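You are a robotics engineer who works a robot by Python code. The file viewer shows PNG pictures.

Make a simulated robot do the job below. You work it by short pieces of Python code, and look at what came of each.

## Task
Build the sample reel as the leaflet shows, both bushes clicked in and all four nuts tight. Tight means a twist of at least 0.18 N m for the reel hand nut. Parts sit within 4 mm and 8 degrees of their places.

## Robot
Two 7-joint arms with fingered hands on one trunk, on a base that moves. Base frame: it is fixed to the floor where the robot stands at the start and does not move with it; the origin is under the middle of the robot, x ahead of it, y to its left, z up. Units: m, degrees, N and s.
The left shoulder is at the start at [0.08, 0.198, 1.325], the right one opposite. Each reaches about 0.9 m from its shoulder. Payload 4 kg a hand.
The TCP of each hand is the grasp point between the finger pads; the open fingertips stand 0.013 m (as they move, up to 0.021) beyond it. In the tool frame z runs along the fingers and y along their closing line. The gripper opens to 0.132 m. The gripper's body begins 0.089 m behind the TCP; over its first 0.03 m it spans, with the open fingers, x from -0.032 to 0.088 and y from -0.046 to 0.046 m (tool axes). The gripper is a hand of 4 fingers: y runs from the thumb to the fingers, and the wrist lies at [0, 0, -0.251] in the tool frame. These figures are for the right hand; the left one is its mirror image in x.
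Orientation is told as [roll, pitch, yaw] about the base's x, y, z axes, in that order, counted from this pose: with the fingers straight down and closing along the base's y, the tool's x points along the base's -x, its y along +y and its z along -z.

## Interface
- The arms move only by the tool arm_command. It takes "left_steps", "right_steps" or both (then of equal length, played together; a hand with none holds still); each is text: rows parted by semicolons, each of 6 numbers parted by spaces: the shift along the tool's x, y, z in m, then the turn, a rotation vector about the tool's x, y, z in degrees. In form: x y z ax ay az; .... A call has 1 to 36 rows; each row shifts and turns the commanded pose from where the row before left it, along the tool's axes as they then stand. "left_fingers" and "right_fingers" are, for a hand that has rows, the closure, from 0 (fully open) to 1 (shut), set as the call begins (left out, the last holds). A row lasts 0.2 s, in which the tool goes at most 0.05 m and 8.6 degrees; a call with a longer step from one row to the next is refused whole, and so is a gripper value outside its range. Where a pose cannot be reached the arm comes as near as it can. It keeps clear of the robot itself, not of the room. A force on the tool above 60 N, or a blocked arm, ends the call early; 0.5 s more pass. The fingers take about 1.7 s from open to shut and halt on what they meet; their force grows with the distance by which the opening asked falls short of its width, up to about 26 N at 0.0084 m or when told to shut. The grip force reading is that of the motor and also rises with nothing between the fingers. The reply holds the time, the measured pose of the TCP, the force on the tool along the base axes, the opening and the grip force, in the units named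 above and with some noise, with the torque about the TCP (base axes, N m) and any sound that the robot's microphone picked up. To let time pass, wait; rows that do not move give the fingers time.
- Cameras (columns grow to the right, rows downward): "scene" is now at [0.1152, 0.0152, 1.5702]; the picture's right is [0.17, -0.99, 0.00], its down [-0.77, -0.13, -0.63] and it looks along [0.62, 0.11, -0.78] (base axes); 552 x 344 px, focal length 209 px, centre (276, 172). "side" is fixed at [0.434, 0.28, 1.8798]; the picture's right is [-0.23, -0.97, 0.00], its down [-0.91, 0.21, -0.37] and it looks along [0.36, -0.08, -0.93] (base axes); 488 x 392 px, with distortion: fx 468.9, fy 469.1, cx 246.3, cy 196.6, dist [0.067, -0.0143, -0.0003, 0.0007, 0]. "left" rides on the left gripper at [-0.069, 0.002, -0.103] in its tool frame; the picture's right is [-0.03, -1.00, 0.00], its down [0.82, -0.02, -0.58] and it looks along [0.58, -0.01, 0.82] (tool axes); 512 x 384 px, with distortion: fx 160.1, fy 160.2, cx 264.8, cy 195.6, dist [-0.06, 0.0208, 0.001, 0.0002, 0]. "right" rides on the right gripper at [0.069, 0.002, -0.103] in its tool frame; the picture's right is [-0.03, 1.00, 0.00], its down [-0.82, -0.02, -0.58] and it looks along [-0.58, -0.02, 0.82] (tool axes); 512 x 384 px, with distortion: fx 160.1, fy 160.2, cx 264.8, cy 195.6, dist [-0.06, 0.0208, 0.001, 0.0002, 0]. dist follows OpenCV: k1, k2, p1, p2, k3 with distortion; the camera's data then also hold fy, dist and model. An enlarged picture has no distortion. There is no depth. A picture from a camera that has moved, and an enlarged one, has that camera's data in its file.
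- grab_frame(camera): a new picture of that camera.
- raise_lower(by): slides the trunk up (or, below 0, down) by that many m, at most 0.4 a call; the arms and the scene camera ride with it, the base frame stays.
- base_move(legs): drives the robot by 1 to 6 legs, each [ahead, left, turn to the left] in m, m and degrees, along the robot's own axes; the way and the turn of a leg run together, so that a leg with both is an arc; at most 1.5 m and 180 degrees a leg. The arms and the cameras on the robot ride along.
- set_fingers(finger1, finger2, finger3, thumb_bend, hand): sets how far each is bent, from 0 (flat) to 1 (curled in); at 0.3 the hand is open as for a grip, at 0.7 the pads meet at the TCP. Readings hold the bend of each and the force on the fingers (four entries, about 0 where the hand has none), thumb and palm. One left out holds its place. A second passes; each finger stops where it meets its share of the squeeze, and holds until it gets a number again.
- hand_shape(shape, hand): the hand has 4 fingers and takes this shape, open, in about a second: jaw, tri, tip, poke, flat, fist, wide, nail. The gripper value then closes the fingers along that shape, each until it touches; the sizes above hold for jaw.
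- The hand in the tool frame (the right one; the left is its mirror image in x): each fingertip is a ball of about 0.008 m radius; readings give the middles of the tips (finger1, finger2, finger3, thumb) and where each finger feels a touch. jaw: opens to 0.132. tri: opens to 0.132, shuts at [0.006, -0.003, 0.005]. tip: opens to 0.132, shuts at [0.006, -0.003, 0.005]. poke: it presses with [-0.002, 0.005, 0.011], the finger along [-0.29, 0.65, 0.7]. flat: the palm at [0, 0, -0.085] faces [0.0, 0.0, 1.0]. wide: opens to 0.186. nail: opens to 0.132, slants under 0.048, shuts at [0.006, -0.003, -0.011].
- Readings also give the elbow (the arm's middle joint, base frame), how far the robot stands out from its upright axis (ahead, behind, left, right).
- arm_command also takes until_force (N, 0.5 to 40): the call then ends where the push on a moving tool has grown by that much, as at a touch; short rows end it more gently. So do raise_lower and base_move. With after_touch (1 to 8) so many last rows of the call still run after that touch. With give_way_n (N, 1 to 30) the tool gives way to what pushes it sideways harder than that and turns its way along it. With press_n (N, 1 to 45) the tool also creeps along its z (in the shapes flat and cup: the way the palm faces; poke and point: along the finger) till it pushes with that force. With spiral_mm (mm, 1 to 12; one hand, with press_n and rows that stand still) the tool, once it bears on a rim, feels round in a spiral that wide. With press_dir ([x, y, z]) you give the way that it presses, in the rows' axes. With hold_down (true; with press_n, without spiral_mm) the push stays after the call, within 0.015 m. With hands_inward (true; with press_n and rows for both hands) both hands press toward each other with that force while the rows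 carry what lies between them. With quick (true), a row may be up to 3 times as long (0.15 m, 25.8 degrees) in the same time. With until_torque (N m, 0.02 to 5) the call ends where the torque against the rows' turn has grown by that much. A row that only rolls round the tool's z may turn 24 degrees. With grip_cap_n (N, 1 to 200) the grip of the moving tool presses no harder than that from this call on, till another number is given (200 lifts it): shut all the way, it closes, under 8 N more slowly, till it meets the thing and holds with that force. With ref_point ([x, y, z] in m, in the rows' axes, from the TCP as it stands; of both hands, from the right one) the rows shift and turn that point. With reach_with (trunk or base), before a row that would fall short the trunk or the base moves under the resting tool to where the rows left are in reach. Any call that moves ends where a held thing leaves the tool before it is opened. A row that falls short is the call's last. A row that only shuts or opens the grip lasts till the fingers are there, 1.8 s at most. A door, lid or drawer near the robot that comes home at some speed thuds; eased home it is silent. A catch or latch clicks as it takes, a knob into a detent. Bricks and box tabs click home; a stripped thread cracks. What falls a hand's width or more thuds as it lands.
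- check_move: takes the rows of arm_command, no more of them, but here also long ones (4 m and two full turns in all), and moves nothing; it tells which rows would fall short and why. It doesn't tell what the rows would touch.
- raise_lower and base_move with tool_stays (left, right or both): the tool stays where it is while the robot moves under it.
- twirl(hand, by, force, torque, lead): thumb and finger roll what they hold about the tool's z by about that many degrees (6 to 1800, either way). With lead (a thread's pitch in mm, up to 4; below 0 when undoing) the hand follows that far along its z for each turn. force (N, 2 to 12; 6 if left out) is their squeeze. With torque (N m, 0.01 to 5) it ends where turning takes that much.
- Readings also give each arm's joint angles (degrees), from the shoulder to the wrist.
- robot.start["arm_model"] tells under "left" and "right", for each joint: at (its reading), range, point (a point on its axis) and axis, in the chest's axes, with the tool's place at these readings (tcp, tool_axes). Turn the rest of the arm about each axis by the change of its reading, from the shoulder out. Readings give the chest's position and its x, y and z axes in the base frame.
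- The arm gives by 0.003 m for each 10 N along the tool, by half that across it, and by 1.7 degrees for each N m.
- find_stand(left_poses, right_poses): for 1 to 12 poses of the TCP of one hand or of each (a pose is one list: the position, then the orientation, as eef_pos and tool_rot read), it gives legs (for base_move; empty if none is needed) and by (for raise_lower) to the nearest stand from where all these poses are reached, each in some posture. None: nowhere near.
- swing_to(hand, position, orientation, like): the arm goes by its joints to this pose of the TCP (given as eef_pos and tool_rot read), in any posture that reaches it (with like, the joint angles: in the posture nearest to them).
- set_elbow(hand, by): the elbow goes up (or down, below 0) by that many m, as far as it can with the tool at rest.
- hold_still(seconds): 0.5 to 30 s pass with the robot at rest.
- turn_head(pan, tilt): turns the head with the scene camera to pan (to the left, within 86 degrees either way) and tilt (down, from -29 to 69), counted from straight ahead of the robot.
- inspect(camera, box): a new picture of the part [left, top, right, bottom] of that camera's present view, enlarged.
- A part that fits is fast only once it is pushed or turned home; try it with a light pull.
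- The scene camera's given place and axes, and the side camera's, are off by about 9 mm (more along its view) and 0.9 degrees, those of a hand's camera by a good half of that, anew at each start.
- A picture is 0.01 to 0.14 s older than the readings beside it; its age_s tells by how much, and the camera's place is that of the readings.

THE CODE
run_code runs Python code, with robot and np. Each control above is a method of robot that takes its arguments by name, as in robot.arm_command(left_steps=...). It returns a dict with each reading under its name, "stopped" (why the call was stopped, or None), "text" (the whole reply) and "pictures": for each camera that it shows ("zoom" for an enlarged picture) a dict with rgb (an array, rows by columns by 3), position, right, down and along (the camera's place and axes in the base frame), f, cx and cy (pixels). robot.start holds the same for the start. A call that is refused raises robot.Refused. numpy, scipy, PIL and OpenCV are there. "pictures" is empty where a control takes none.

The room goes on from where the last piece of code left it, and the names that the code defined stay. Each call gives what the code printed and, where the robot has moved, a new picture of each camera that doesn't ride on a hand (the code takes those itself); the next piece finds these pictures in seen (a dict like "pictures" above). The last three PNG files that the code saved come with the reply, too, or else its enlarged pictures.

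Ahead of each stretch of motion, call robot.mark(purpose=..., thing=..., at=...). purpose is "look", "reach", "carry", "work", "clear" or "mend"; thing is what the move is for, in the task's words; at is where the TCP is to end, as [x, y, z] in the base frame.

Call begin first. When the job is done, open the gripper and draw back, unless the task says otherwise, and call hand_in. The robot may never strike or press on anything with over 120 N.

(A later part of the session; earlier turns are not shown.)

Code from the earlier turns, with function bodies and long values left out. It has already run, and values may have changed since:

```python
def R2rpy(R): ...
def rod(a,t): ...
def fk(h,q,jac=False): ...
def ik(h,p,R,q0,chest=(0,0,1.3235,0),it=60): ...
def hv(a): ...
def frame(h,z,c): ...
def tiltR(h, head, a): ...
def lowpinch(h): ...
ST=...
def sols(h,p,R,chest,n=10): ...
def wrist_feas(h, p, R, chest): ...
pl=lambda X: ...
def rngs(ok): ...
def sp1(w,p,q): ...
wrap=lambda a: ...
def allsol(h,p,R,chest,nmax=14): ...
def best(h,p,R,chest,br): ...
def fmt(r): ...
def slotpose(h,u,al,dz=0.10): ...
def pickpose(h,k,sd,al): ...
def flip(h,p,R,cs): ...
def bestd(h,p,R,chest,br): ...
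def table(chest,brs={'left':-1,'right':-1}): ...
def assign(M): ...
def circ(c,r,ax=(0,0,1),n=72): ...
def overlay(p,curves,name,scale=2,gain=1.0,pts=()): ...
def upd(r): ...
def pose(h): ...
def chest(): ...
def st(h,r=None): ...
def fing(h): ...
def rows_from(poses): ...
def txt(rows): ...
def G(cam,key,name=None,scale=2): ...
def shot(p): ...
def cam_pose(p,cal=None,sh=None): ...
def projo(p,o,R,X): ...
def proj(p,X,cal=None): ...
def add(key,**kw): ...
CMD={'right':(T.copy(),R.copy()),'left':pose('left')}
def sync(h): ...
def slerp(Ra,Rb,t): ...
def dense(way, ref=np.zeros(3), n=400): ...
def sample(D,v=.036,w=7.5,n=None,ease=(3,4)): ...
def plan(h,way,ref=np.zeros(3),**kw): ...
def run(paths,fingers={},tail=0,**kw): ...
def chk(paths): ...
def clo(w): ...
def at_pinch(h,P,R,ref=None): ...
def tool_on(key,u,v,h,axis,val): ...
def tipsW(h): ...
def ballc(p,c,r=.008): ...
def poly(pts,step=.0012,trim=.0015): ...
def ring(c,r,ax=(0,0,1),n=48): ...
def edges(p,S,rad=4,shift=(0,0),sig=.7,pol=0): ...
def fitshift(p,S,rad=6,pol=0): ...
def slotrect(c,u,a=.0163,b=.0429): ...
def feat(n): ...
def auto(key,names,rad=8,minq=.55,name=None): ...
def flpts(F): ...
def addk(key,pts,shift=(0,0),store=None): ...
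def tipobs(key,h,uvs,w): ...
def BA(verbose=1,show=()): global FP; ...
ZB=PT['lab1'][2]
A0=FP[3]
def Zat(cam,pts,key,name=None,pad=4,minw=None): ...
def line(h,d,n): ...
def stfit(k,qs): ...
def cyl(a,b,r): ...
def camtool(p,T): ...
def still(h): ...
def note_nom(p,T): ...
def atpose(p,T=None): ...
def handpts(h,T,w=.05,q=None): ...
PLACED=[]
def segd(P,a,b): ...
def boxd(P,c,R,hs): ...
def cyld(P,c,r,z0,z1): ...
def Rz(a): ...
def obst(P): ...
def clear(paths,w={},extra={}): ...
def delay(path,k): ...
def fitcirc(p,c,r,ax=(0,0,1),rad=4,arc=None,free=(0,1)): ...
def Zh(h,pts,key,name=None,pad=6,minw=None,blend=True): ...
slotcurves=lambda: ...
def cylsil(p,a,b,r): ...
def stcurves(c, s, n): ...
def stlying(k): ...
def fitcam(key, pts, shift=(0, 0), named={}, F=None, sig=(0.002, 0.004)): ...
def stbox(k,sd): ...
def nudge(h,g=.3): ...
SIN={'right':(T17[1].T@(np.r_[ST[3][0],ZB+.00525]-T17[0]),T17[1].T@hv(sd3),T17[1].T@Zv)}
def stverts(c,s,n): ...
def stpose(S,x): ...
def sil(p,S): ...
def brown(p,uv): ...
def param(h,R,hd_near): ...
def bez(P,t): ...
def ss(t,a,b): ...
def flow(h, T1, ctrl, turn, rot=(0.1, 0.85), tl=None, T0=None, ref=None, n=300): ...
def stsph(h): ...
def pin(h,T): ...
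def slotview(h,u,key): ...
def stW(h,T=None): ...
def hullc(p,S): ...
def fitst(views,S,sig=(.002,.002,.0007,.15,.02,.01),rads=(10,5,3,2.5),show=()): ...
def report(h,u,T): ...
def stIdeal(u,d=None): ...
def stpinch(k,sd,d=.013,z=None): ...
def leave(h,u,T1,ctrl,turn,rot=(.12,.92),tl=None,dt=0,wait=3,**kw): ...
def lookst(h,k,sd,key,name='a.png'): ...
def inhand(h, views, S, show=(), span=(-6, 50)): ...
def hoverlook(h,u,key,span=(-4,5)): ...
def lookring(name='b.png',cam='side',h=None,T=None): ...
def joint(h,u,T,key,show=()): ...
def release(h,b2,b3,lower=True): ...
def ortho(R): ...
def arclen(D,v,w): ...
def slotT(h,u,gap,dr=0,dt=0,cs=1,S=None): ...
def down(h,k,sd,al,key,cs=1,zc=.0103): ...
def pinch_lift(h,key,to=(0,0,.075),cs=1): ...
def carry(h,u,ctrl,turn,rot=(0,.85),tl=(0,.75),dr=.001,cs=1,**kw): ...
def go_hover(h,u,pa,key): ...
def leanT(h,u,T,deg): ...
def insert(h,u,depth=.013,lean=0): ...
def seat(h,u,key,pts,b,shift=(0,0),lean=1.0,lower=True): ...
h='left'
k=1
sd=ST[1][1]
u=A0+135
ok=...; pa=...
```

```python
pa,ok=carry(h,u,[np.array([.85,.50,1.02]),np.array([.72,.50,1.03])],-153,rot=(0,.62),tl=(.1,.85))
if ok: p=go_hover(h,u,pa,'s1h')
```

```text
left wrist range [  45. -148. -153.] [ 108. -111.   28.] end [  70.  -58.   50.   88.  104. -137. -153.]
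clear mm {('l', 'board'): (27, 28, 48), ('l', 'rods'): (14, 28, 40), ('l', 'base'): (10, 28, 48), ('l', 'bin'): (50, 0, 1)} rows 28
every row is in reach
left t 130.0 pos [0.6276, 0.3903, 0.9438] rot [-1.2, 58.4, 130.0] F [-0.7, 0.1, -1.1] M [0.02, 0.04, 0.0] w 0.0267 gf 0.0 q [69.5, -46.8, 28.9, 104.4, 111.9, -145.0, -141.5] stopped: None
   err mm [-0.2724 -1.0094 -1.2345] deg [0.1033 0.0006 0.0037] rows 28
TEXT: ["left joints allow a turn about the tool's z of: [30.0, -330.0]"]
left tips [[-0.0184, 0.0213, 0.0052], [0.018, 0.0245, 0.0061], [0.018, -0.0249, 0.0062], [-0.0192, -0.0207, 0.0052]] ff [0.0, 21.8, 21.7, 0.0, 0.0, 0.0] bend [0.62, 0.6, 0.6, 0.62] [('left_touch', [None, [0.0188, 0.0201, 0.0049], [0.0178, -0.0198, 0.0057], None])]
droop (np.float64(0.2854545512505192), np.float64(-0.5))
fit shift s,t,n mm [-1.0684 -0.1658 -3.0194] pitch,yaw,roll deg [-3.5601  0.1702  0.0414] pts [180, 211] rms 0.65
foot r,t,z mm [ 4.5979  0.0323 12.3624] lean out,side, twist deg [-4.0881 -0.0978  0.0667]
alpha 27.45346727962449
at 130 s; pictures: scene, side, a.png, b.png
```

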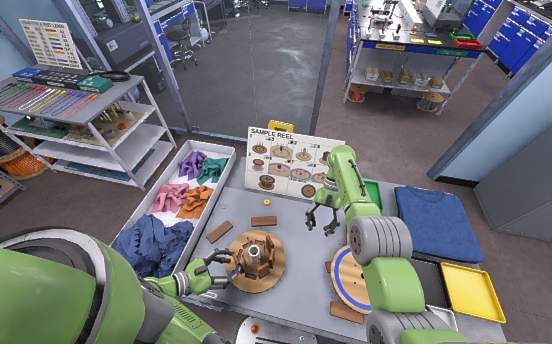

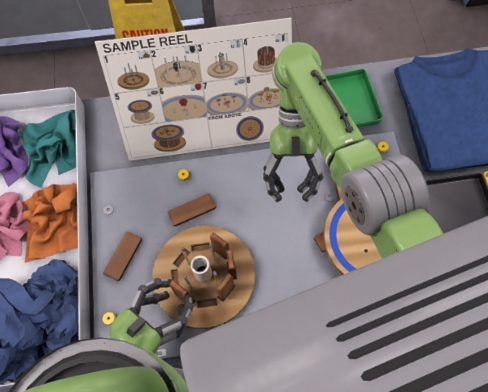

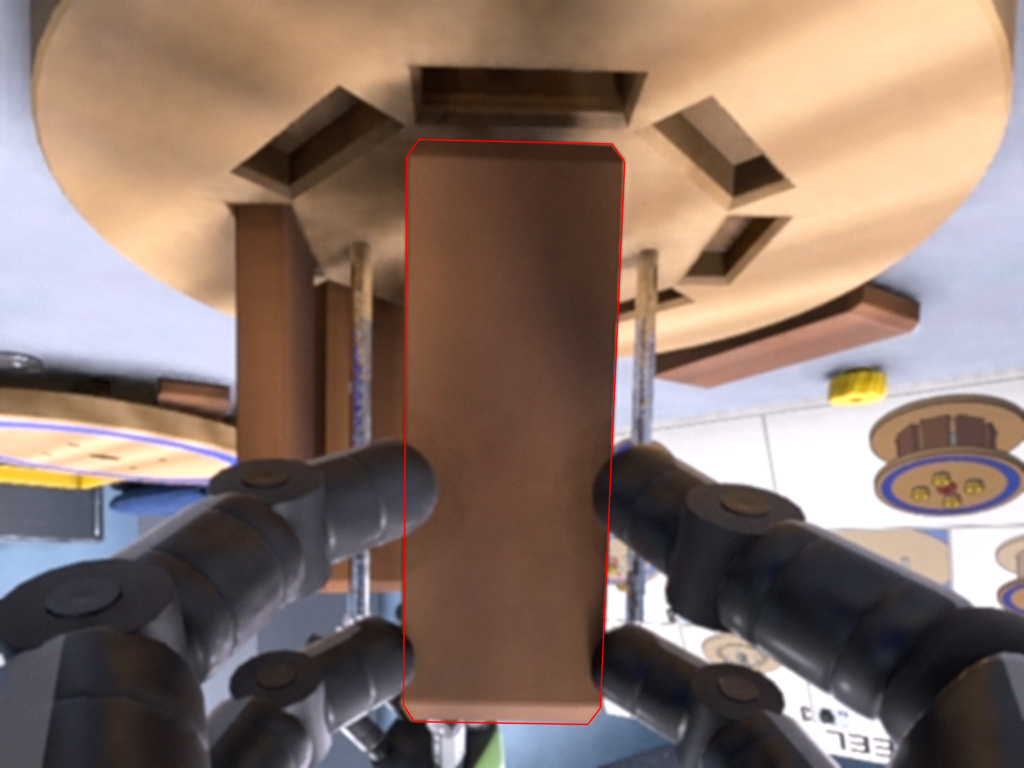

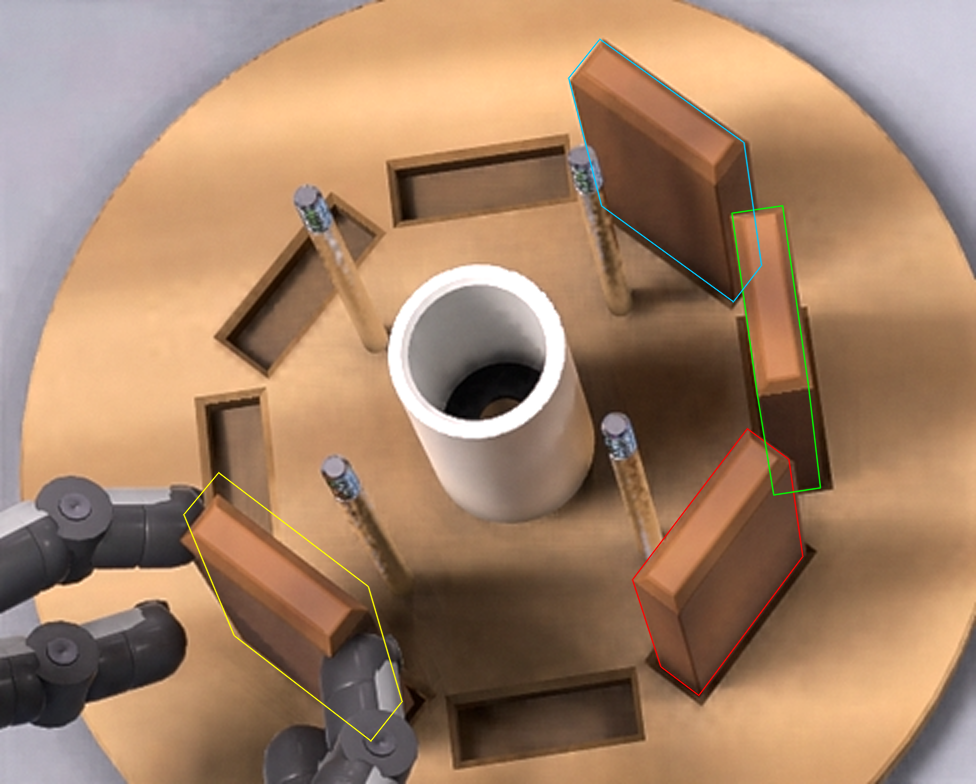

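```python
pts=[(411,64),(648,72),(628,129),(416,125),(340,86),(403,125),(291,198),(232,172),(712,96),(795,187),(733,208),(654,125),(729,215),(792,217),(729,283),(683,278)]
q=fitcam('s1h',pts,(0,0)); T=(q['T'][0],ortho(q['T'][1])); S_old=SIN[h]; C_old=CMD[h]
joint(h,u,T,'s1hj',['c.png','b.png'])
overlay(q,slotcurves(),'a.png',gain=1.3)
```

```text
s1h [('k30', 13), ('k31', 12), ('k23', 3), ('k33', 11), ('k41', 12), ('k33', 2), ('k43', 8), ('k40', 11), ('k20', 11), ('k21', 8), ('k22', 13), ('k23', 28), ('k13', 8), ('k10', 7), ('k11', 8), ('k12', 15)]
  tool shift [-2.3432 -0.735   0.3402]
  cam shift mm [-2.1468 -0.5763 -0.3419] deg [-0.2195 -0.23   -0.1167] rms px 4.676093282708931
fit shift s,t,n mm [0.6732 0.3708 2.1572] pitch,yaw,roll deg [ 1.9092 -0.2651 -0.1597] pts [185, 99] rms 0.63
foot r,t,z mm [ 4.0829  2.1791 12.2351] lean out,side, twist deg [-1.8657  0.2053  0.1096]
at 130 s; pictures: c.png, b.png, a.png
```

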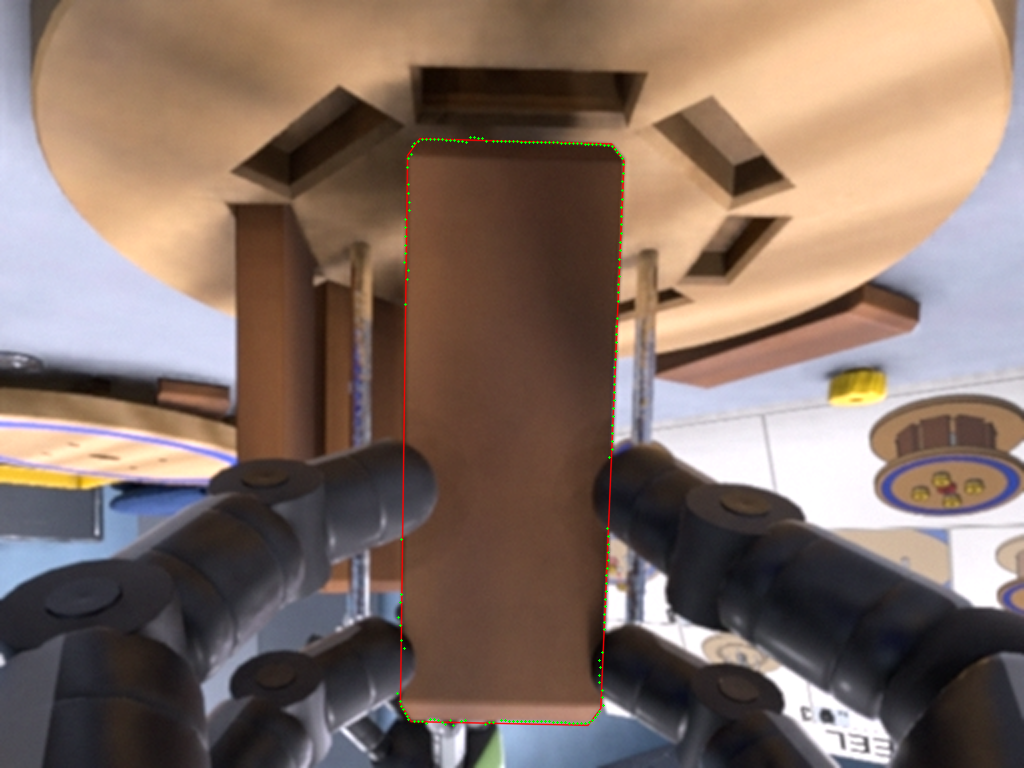

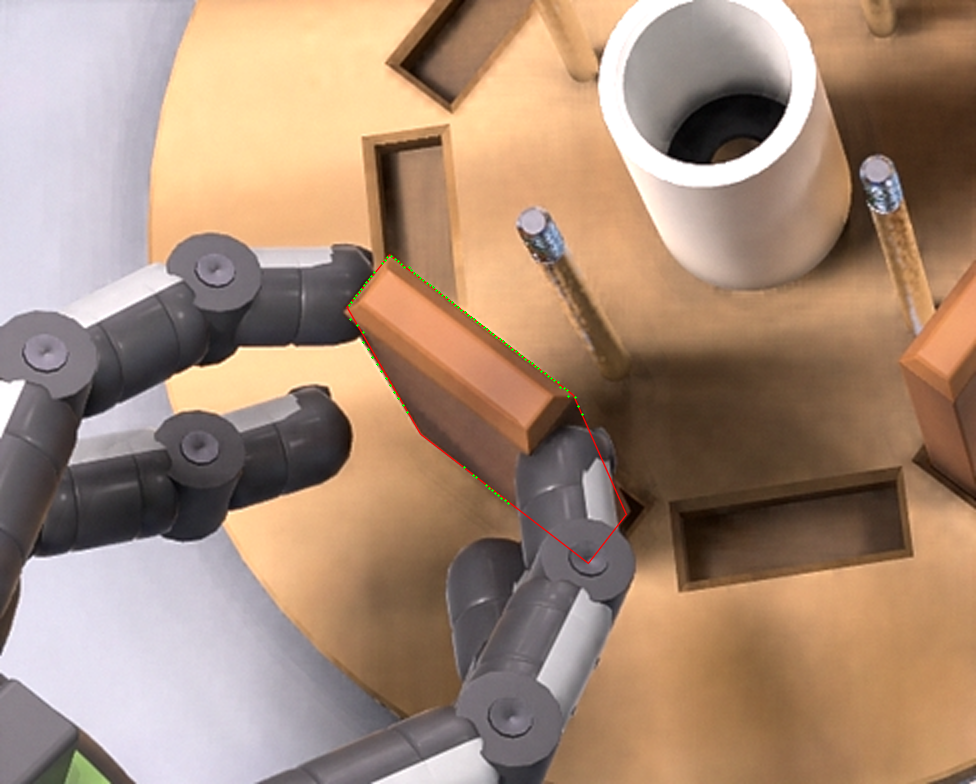

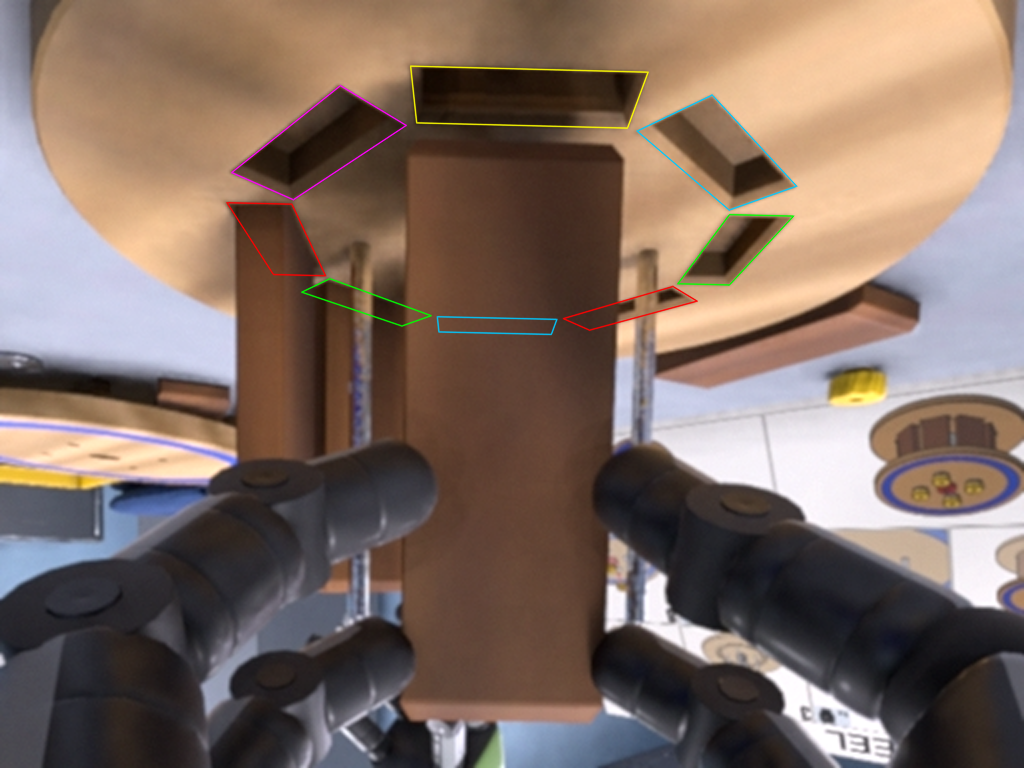

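```python
z=insert(h,u,lean=0); print(z)
if z<-.008: PLACED.append(u); release(h,.576,.576)
else: lookring(h=h)
```

```text
left t 132.3 pos [0.6309, 0.3916, 0.9222] rot [-1.2, 60.5, 130.1] F [-1.1, -0.3, 0.9] M [-0.03, 0.01, 0.01] w 0.027 gf 0.0 q [69.7, -43.0, 25.3, 100.0, 110.1, -141.8, -147.1] stopped: stopped in row 8 (left hand): the force on the tool changed by as much as was asked; the commanded pose now lies on the row's line, as far along as the tool got
   err mm [2.434  0.6453 3.2888] deg [ 0.1794 -0.0085  0.2195] rows 8
TEXT: ["left joints allow a turn about the tool's z of: [30.0, -330.0]", "stopped in row 8 (left hand): the force on the tool changed by as much as was asked; the commanded pose now lies on the row's line, as far along as the tool got"]
left tips [[-0.0184, 0.0213, 0.0052], [0.018, 0.0245, 0.0061], [0.018, -0.0249, 0.0062], [-0.0192, -0.0207, 0.0052]] ff [0.0, 23.3, 22.9, 0.0, 0.0, 0.0] bend [0.62, 0.6, 0.6, 0.62] [('left_touch', [None, [0.0179, 0.0198, 0.0058], [0.018, -0.0203, 0.0056], None])]
foot r,t,z mm [-0.     -0.     -8.7687] lean out,side, twist deg [ 0. -0.  0.]
-0.00876872256682315
left t 134.0 pos [0.6308, 0.3915, 0.9221] rot [-1.4, 60.4, 130.1] F [-0.8, 0.7, 0.8] M [0.01, 0.0, 0.02] w 0.0266 gf 0.0 q [69.8, -42.8, 25.2, 99.8, 110.1, -141.9, -147.2] stopped: None
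left tips [[-0.0184, 0.0213, 0.0052], [0.0188, 0.0299, 0.0057], [0.0179, -0.0298, 0.0071], [-0.0192, -0.0207, 0.0052]] ff [0.0, 0.0, 0.0, 0.0, 0.0, 0.1] bend [0.62, 0.57, 0.57, 0.62] [('left_touch', [None, [0.0179, 0.0198, 0.0058], [0.018, -0.0203, 0.0056], None])]
at 134 s; pictures: scene, side, a.png, b.png
```

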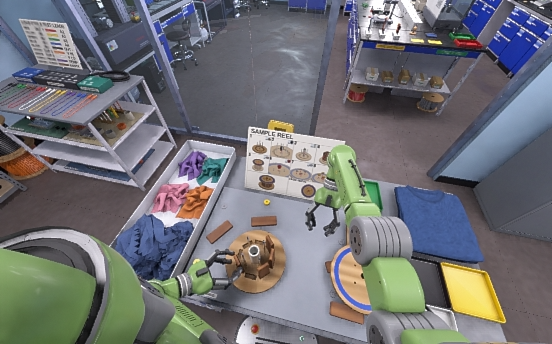

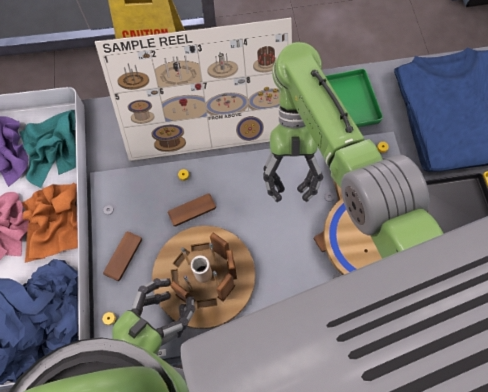

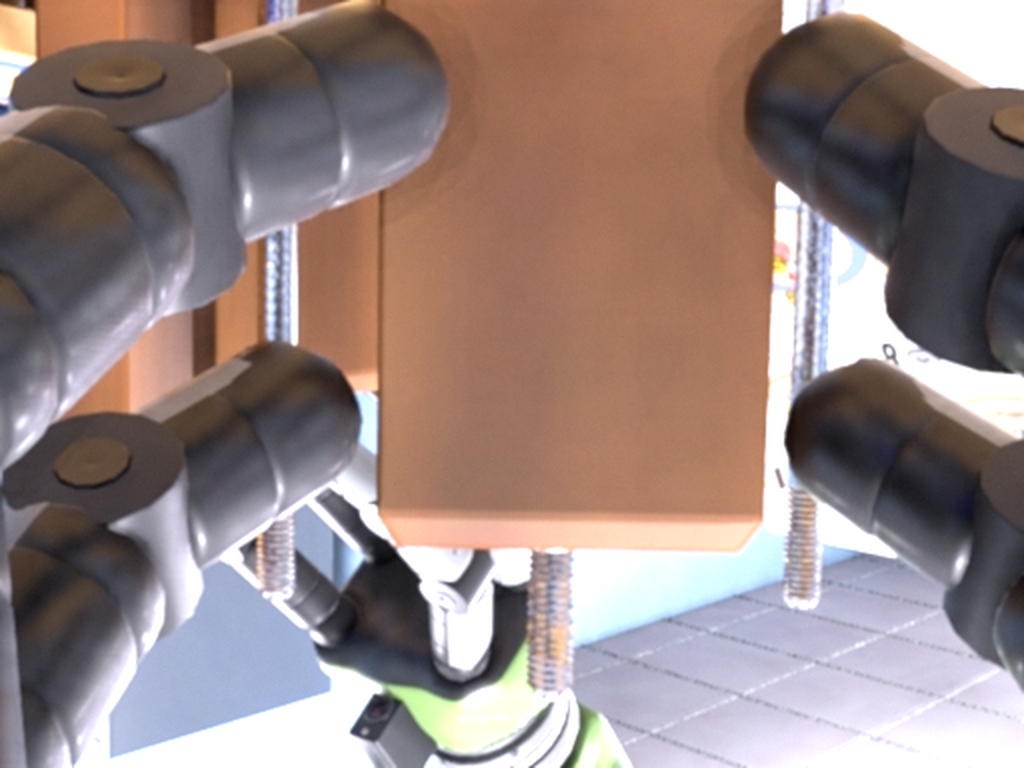

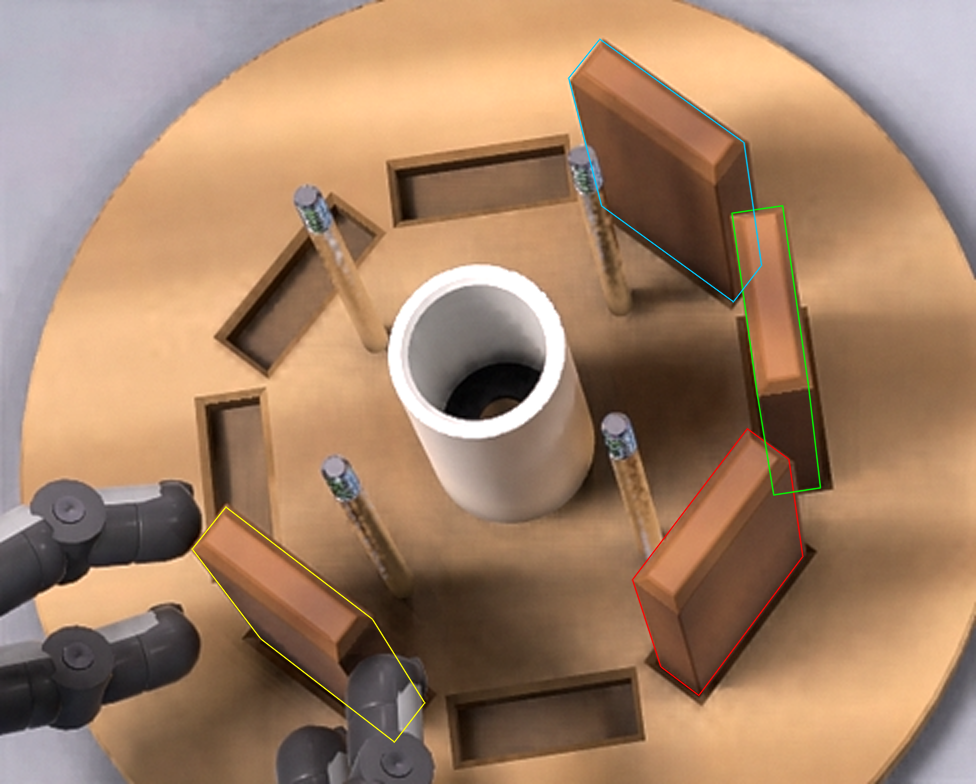

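```python
for al in (25,30,35,40):
    print(al,'pick',fmt(bestd(h,*pickpose(h,6,143.2,al),chest(),-1)),'slot',fmt(bestd(h,*slotpose(h,A0+90,al),chest(),-1)))
for al in (45,50,55,58,62):
    print(al,'pick2',fmt(bestd(h,*pickpose(h,2,-76.8,al),chest(),-1)),'slot',fmt(bestd(h,*slotpose(h,A0,al),chest(),-1)), 'right:',fmt(bestd('right',*pickpose('right',2,103.2,al),chest(),-1)),fmt(bestd('right',*slotpose('right',A0,al),chest(),-1)))
sync_=pose(h); print(CMD[h][0],sync_[0]); nudge(h,.6)
k=6; sd=143.2; al=28
T1=at_pinch(h,stpinch(k,sd,.014,ZB+.052),tiltR(h,sd,al))
pa=leave(h,u,T1,[np.array([.63,.50,1.02]),np.array([.77,.49,1.0]),pin(h,T1)+[0,0,.04]],12,wait=0)
clear({h:pa},{h:.055}); chk({h:pa})
```

```text
25 pick 52[21,-112,-91] slot 10[108,-151,-162]
30 pick 47[21,-117,-87] slot 13[107,-151,-157]
35 pick 45[20,-119,-83] slot 14[103,-150,-156]
40 pick 42[20,-122,-80] slot 14[97,-146,-158]
45 pick2 73[73,-91,5] slot -1[80,-165,172] right: 80[73,-84,5] --
50 pick2 69[79,-95,2] slot 6[73,-158,165] right: 79[78,-85,1] --
55 pick2 66[85,-98,1] slot 12[68,-152,160] right: 79[85,-82,-14] 15[56,-111,157]
58 pick2 64[88,-100,0] slot 15[64,-148,157] right: -- 5[83,-151,-167]
62 pick2 61[92,-103,-3] slot 19[60,-143,153] right: -- 9[83,-153,-163]
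[0.6285 0.391  0.9231] [0.6308 0.3915 0.9221]
left wrist range [  32. -148. -150.] [ 113. -125.  -76.] end [   2.   -1.   58.   27.   32. -134.  -80.]
clear mm {('l', 'board'): (43, 18, 0), ('l', 'rods'): (33, 0, 0), ('l', 'base'): (43, 18, 0), ('l', 'bin'): (45, 18, 22), ('l', 'staves'): (6, 0, 0)} rows 18
check: every row is in reach
left fingertips at the last pose, as now bent (base frame): [[0.763, 0.476, 0.9], [0.783, 0.45, 0.882], [0.819, 0.498, 0.882], [0.788, 0.51, 0.9]]
at 134 s; pictures: scene, side
```

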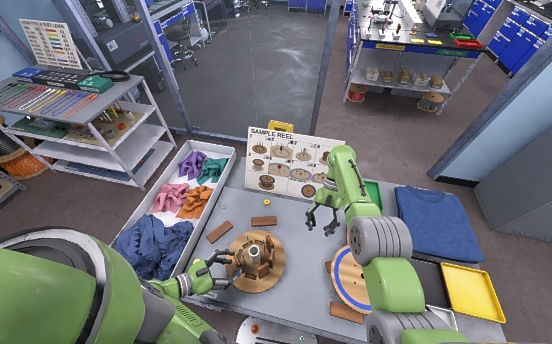

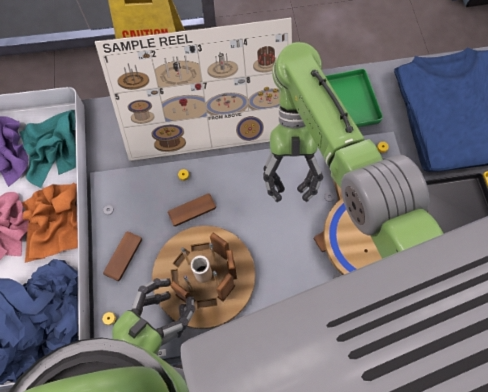

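```python
robot.mark(purpose='reach',thing='stave',at=pa[-1][0].tolist())
r=run({h:pa},{h:clo(.058)}); nudge(h)
p=lookst(h,6,143.2,'s6pre','a.png'); lookring()
ch=chest()
for al in (40,45,50,55,60):
    print(al,'176',fmt(bestd(h,*slotpose(h,A0+180,al),ch,-1)))
for dy in (0,-.06,-.1,-.14):
    c2=ch+[0,dy,0,0]
    for al in (50,55,60):
        print(dy,al,'41',fmt(bestd(h,*slotpose(h,A0+45,al),c2,-1)),'-4',fmt(bestd(h,*slotpose(h,A0,al),c2,-1)),'S7',fmt(bestd(h,*pickpose(h,7,-96,al),c2,-1)),'S8',fmt(bestd(h,*pickpose(h,8,-76,al),c2,-1)))
```

```text
left t 137.9 pos [0.7897, 0.4825, 0.8966] rot [0.0, -28.1, 142.9] F [0.8, 0.3, 0.6] M [0.01, -0.01, 0.0] w 0.0574 gf 0.1 q [1.7, 5.7, 33.5, 52.7, 43.2, -150.0, -70.8] stopped: None
   err mm [-0.1959  0.0152 -0.3072] deg [ 0.0601  0.0799 -0.3   ] rows 18
TEXT: ["left joints allow a turn about the tool's z of: [110.0, -250.0]"]
fit shift s,t,n mm [-0.4602 -3.8876 -1.0554] pitch,yaw,roll deg [ 0.4833  0.4046 -0.0208] pts [255] rms 0.42
((np.float64(0.7704620113664337), np.float64(0.5015099923451706)), np.float64(143.60448075458513))
40 176 --
45 176 62[-14,-102,39]
50 176 74[-13,-90,19]
55 176 80[-7,-84,0]
60 176 81[1,-83,-15]
0 50 41 4[92,-160,-166] -4 6[73,-158,165] S7 102[61,-62,42] S8 109[55,-54,46]
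0 55 41 5[89,-159,-165] -4 12[68,-152,160] S7 96[68,-60,34] S8 103[61,-53,41]
0 60 41 3[83,-154,-169] -4 18[60,-144,154] S7 87[77,-60,25] S8 92[72,-50,29]
-0.06 50 41 0[90,-164,-171] -4 5[69,-159,158] S7 96[68,-68,31] S8 101[63,-62,39]
-0.06 55 41 1[87,-162,-171] -4 11[64,-153,153] S7 89[75,-71,28] S8 94[70,-63,33]
-0.06 60 41 4[66,-139,168] -4 20[57,-144,146] S7 81[83,-72,21] S8 86[78,-62,25]
-0.1 50 41 -5[92,-169,-171] -4 6[65,-158,153] S7 91[73,-73,22] S8 96[68,-67,31]
-0.1 55 41 2[72,-148,170] -4 12[60,-152,148] S7 84[80,-80,22] S8 90[74,-71,30]
-0.1 60 41 7[65,-141,165] -4 20[54,-144,141] S7 77[87,-84,18] S8 82[82,-72,23]
-0.14 50 41 1[76,-155,171] -4 7[61,-157,147] S7 86[78,-78,8] S8 91[73,-73,22]
-0.14 55 41 5[71,-150,167] -4 13[56,-151,142] S7 80[84,-84,4] S8 85[79,-78,22]
-0.14 60 41 11[63,-142,161] -4 21[51,-143,135] S7 74[90,-89,0] S8 78[86,-82,21]
at 138 s; pictures: scene, side, a.png, b.png
```

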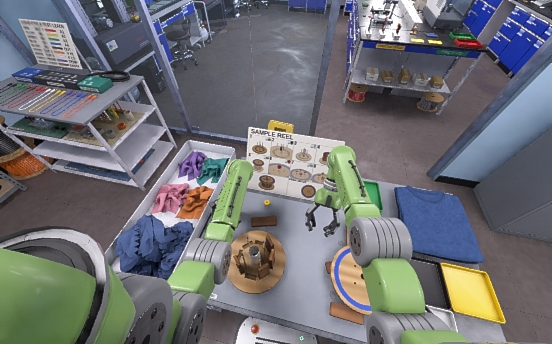

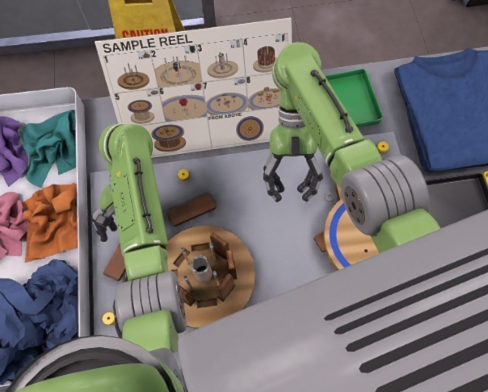

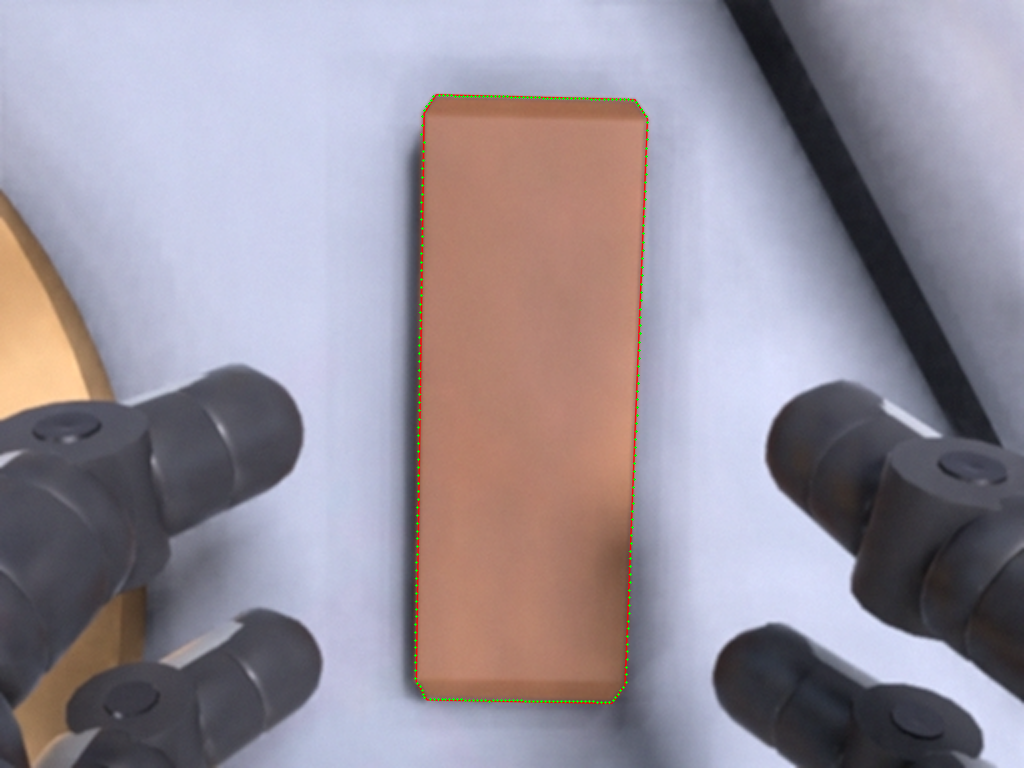

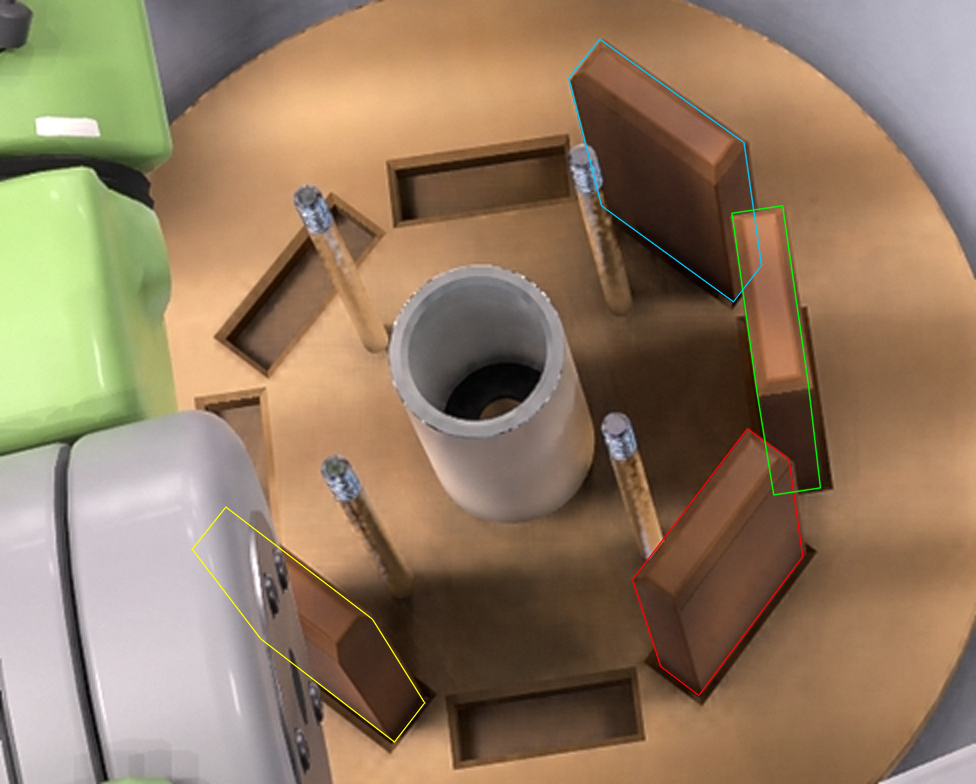

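```python
def testrows(h,way):
    # coarse rows for check_move
    t=robot.check_move(**{h+'_steps':txt(rows_from(way))})['text']; return t.split('\n')[0][:230]
sd=ST[6][1]
for al in (40,45,50,55,60):
    Tp=at_pinch(h,stpinch(6,sd,.014,ZB+.085),tiltR(h,sd,al-3))
    for uu in (A0+45,):
        Th=slotpose(h,uu,al,.11); Td=slotpose(h,uu,al,.08)
        D=flow(h,Th,[pin(h,Tp)+[0,0,.06],pin(h,Th)+.06*hv(uu)+[0,0,.04]],wrap(uu-sd),rot=(0,.85),tl=(0,.75),T0=Tp)
        way=[CMD[h]]+sample(D,n=26)+[Td]
        print(al,round(uu),testrows(h,way), fmt(bestd(h,*Th,chest(),-1)))
for dy in (.05,.1):
  for al in (45,50,55): print(dy,al,fmt(bestd(h,*slotpose(h,A0+45,al),chest()+[0,dy,0,0],-1)))
for dx in (-.05,-.1,.05):
  for al in (45,50,55): print('dx',dx,al,fmt(bestd(h,*slotpose(h,A0+45,al),chest()+[dx,0,0,0],-1)))
for dz in (-.05,-.1):
  for al in (45,50,55): print('dz',dz,al,fmt(bestd(h,*slotpose(h,A0+45,al),chest()+[0,0,dz,0],-1)))
print([(j['range']) for j in robot.start['arm_model']['left']['joints']] if 'joints' in robot.start['arm_model']['left'] else robot.start['arm_model']['left'])
```

```text
40 41 left hand would fall short: row 24, 25 (row 24: joint 4, 6 at its end (1 is at the shoulder); short by 0.013 m and 6.0 degrees; another posture of the arm reaches the last pose; with reach_with the robot looks for a place from whi -7[105,-171,-158]
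45 41 every row is in reach 2[95,-162,-166]
50 41 every row is in reach 2[87,-156,-170]
55 41 every row is in reach 2[85,-155,-170]
60 41 every row is in reach 5[87,-159,-164]
0.05 45 6[95,-158,-163]
0.05 50 6[89,-153,-166]
0.05 55 7[86,-153,-165]
0.1 45 8[92,-150,-164]
0.1 50 11[92,-153,-159]
0.1 55 11[90,-153,-156]
dx -0.05 45 4[94,-160,-166]
dx -0.05 50 5[91,-159,-166]
dx -0.05 55 6[89,-158,-165]
dx -0.1 45 --
dx -0.1 50 6[91,-158,-166]
dx -0.1 55 7[88,-157,-165]
dx 0.05 45 1[91,-159,-171]
dx 0.05 50 2[93,-162,-166]
dx 0.05 55 3[90,-161,-165]
dz -0.05 45 --
dz -0.05 50 -2[97,-166,-160]
dz -0.05 55 5[89,-159,-165]
dz -0.1 45 --
dz -0.1 50 --
dz -0.1 55 --
{'at': [17.09, -32.14, 95.19, 52.76, 66.85, -155.88, 139.76], 'range': [[-107.0, 107.0], [-66.0, 124.0], [-26.0, 95.0], [2.0, 147.0], [-164.0, 164.0], [-164.0, 164.0], [-172.0, 172.0]], 'point': [[0.0779, 0.1967, 0.1004], [0.0781, 0.1967, 0.0004], [-0.0071, 0.1706, -0.142], [0.1516, 0.2194, -0.1857], [0.2506, 0.2498, -0.1755], [0.429, 0.3047, -0.0848], [0.4292, 0.3048, -0.1548]], 'axis': [[-0.0015, -0.0006, 1.0], [0.2939, -0.9558, -0.0001], [0.2939, -0.9558, -0.0001], [0.2939, -0.9558, -0.0001], [-0.8598, -0.2643, -0.4369], [-0.6624, -0.5599, 0.4977], [-0.0027, -0.0014, 1.0]], 'slides': [False, False, False, False, False, False, False], 'tcp': [0.4297, 0.305, -0.3362], 'tool_axes': [[-1.0, 0.0002, -0.0027], [0.0002, 1.0, 0.0013], [0.0027, 0.0014, -1.0]]}
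at 138 s; pictures: scene, side
```

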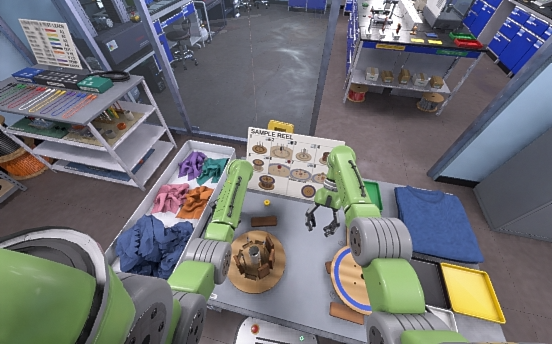

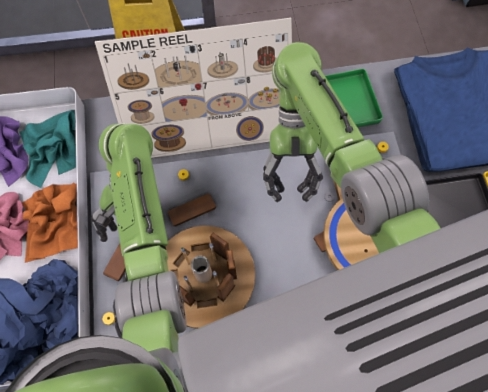

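```python
k=6; sd=ST[6][1]; al=52
T=at_pinch(h,stpinch(k,sd,.014,ZB+.0103),tiltR(h,sd,al))
pa=plan(h,[(T[0]+[0,0,.015],T[1]),T,(T[0]+[0,0,.075],T[1])],v=.011,ease=(2,3)); clear({h:pa},{h:.055}); chk({h:pa})
```

```text
left wrist range [  29. -150.  -74.] [  40. -142.  -61.] end [  -3.   34.   28.    5.   32. -147.  -63.]
clear mm {('l', 'board'): (6, 6, 0), ('l', 'base'): (22, 6, 1), ('l', 'bin'): (45, 0, 22)} rows 15
check: left hand would fall short: row 5, 6 (row 5: the arm is stretched; short by 0.009 m and 2.0 degrees; another posture of the arm reaches the last pose; with reach_with the robot looks for a place from which the rows are in reach)
left fingertips at the last pose, as now bent (base frame): [[0.765, 0.46, 0.944], [0.782, 0.447, 0.916], [0.826, 0.506, 0.916], [0.808, 0.52, 0.945]]
at 138 s; pictures: scene, side
```

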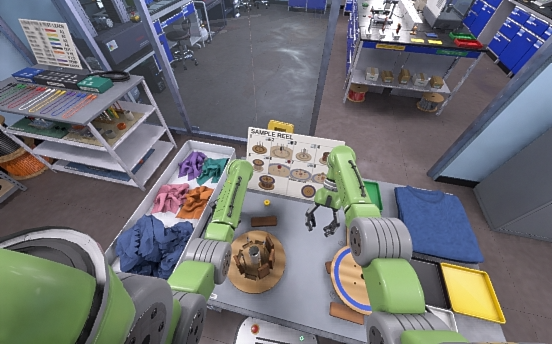

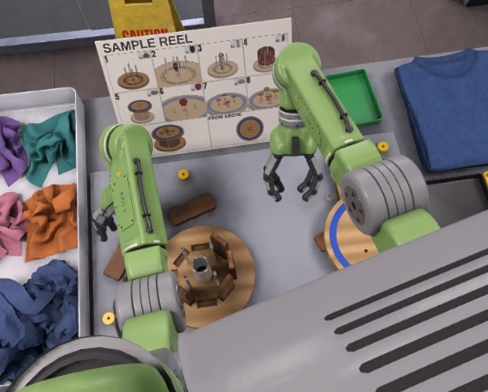

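```python
for al in (44,46,47,48,49):
    T=at_pinch(h,stpinch(k,sd,.014,ZB+.0103),tiltR(h,sd,al))
    pa=plan(h,[(T[0]+[0,0,.015],T[1]),T],v=.011,ease=(2,3))
    Tp=(T[0]+[0,0,.075],T[1]); uu=A0+45
    Th=slotpose(h,uu,al+1,.108); Td=slotpose(h,uu,al+1,.083)
    D=flow(h,Th,[pin(h,Tp)+[0,0,.06],pin(h,Th)+.06*hv(uu)+[0,0,.04]],wrap(uu-sd),rot=(0,.85),tl=(0,.75),T0=Tp)
    print(al,testrows(h,pa+sample(D,n=24)+[Td]))
```

```text
44 every row is in reach
46 every row is in reach
47 every row is in reach
48 left hand would fall short: row 7, 8 (row 7: the arm is stretched; short by 0.006 m and 0.0 degrees; another posture of the arm reaches the last pose; with reach_with the robot looks for a place from which the rows are in reach)
49 left hand would fall short: row 6, 7, 8 (row 6: the arm is stretched; short by 0.007 m and 0.0 degrees; another posture of the arm reaches the last pose; with reach_with the robot looks for a place from which the rows are in reach
at 138 s; pictures: scene, side
```

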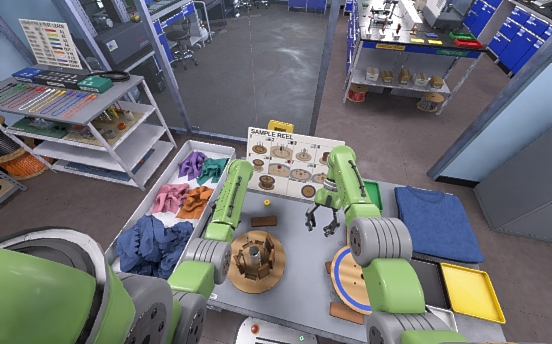

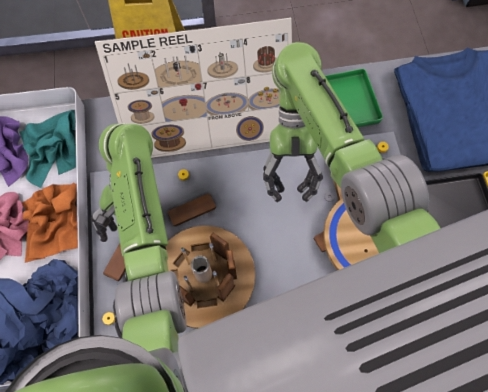

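```python
if down(h,6,ST[6][1],45,'s6d'): pinch_lift(h,'s6l')
print(chest())
```

```text
left t 139.8 pos [0.7966, 0.4831, 0.8581] rot [0.1, -45.2, 143.4] F [-2.6, 1.0, 4.7] M [0.07, -0.01, 0.05] w 0.0545 gf 0.0 q [-2.3, 39.3, 2.3, 25.8, 25.3, -133.9, -72.9] stopped: None
   err mm [ 0.5348  0.4632 -0.5054] deg [ 0.0622  0.2028 -0.1336] rows 7
TEXT: ["left joints allow a turn about the tool's z of: [100.0, -250.0]"]
fit shift s,t,n mm [ 0.5117  0.7463 -0.0152] pitch,yaw,roll deg [ 0.5578  0.1064 -0.0157] pts [267] rms 0.36
((np.float64(0.7695946926938416), np.float64(0.5011267596030082)), np.float64(143.71080534638287))
in tool (array([-0.0086,  0.0018,  0.0377]), array([-0.7054,  0.0037,  0.7088]), array([-0.7088,  0.0006, -0.7054]))
left t 142.0 pos [0.7983, 0.4815, 0.8589] rot [-0.6, -44.9, 143.6] F [3.0, 3.7, 7.0] M [0.14, -0.14, -0.03] w 0.0254 gf 0.0 q [-2.5, 38.3, 3.4, 26.5, 25.6, -134.6, -72.4] stopped: None
   err mm [3.05   0.046  0.4456] deg [ 0.2634 -0.3933 -0.3885] rows 9
TEXT: ["left joints allow a turn about the tool's z of: [100.0, -250.0]"]
left tips [[-0.018, 0.021, 0.0058], [0.0182, 0.0251, 0.0072], [0.0176, -0.0262, 0.007], [-0.0186, -0.0206, 0.0061]] ff [0.1, 5.7, 10.3, 0.0, 0.0, 0.0] bend [0.62, 0.59, 0.59, 0.63] [('left_touch', [None, [0.0184, 0.0198, 0.0079], [0.0213, -0.0231, 0.0113], None])]
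left t 143.7 pos [0.7963, 0.4817, 0.9316] rot [0.4, -44.9, 143.1] F [-0.4, 1.1, -0.5] M [0.0, 0.0, -0.03] w 0.0261 gf 0.1 q [-2.4, 19.6, 36.6, 24.2, 45.2, -160.9, -57.0] stopped: None
   err mm [ 1.05    0.246  -1.8544] deg [-0.3056  0.0281 -0.1816] rows 6
TEXT: ["left joints allow a turn about the tool's z of: [110.0, -240.0]"]
left tips [[-0.018, 0.021, 0.0058], [0.0177, 0.0257, 0.0062], [0.0182, -0.0238, 0.0058], [-0.0186, -0.0206, 0.0061]] ff [0.0, 13.9, 14.0, 0.0, 0.0, 0.0] bend [0.62, 0.59, 0.6, 0.63] [('left_touch', [None, [0.018, 0.0205, 0.0063], [0.0193, -0.0185, 0.0059], None])]
droop (np.float64(0.1557377049180328), np.float64(3.0))
fit shift s,t,n mm [1.9699 1.2713 0.0025] pitch,yaw,roll deg [ 2.02    0.5538 -1.9212] pts [236] rms 0.45
alpha 50.158470689075756
[ 0.349   0.2022  1.4191 -0.3   ]
at 144 s; pictures: scene, side, a.png
```

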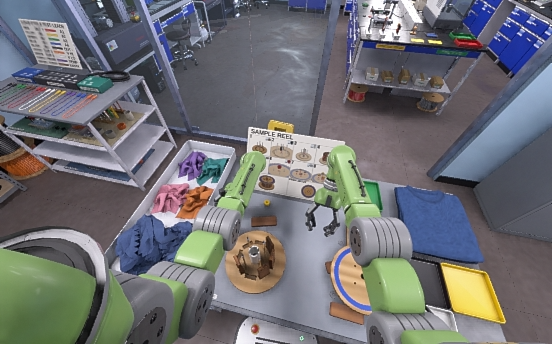

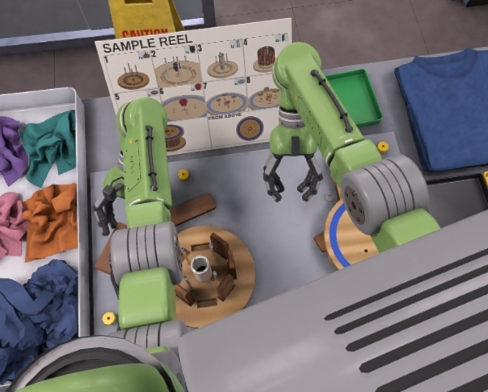

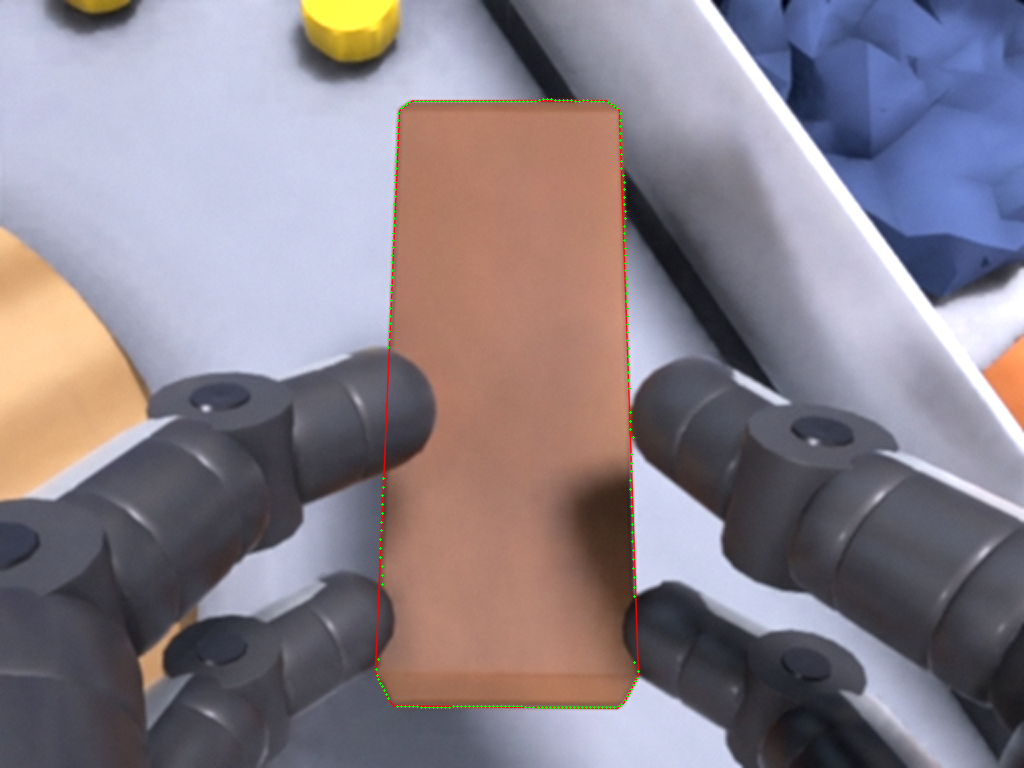

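```python
u=A0+45
pa,ok=carry(h,u,[np.array([.80,.45,1.02])],wrap(u-143.5))
t=testrows(h,pa+[slotT(h,u,-.011)]); print(t)
if ok and t.startswith('every'): p=go_hover(h,u,pa,'s6h')
```

```text
left wrist range [  26. -161. -167.] [  92. -126.  -66.] end [  12.   -4.   72.   16.   92. -161. -167.]
clear mm {('l', 'board'): (27, 21, 48), ('l', 'rods'): (14, 21, 40), ('l', 'base'): (11, 21, 48), ('l', 'bin'): (36, 0, 48), ('l', 'staves'): (50, 21, 7)} rows 21
every row is in reach
every row is in reach
left t 148.5 pos [0.7484, 0.3843, 0.9513] rot [-0.7, 40.1, 38.5] F [0.4, 0.0, -0.6] M [0.04, -0.01, 0.04] w 0.026 gf 0.1 q [11.3, -4.8, 71.0, 17.0, 94.4, -163.5, -164.5] stopped: None
   err mm [-1.2754  1.1094 -0.0995] deg [-0.0195  0.3267 -0.1698] rows 21
TEXT: ["left joints allow a turn about the tool's z of: [0.0, -350.0]"]
left tips [[-0.018, 0.021, 0.0058], [0.0186, 0.0241, 0.0059], [0.018, -0.0251, 0.006], [-0.0186, -0.0206, 0.0061]] ff [0.1, 22.2, 22.2, 0.0, 0.0, 0.0] bend [0.62, 0.6, 0.6, 0.63] [('left_touch', [None, [0.0187, 0.019, 0.006], [0.0192, -0.0211, 0.0059], None])]
droop (np.float64(0.20971295131462223), np.float64(-0.5))
fit shift s,t,n mm [ 0.0171 -2.448   3.1937] pitch,yaw,roll deg [1.2961 1.171  1.7524] pts [188, 204] rms 0.77
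foot r,t,z mm [ 1.8977  0.5783 12.2028] lean out,side, twist deg [ 1.0077 -1.28   -1.8189]
alpha 50.944796880848386
at 148 s; pictures: scene, side, a.png, b.png
```

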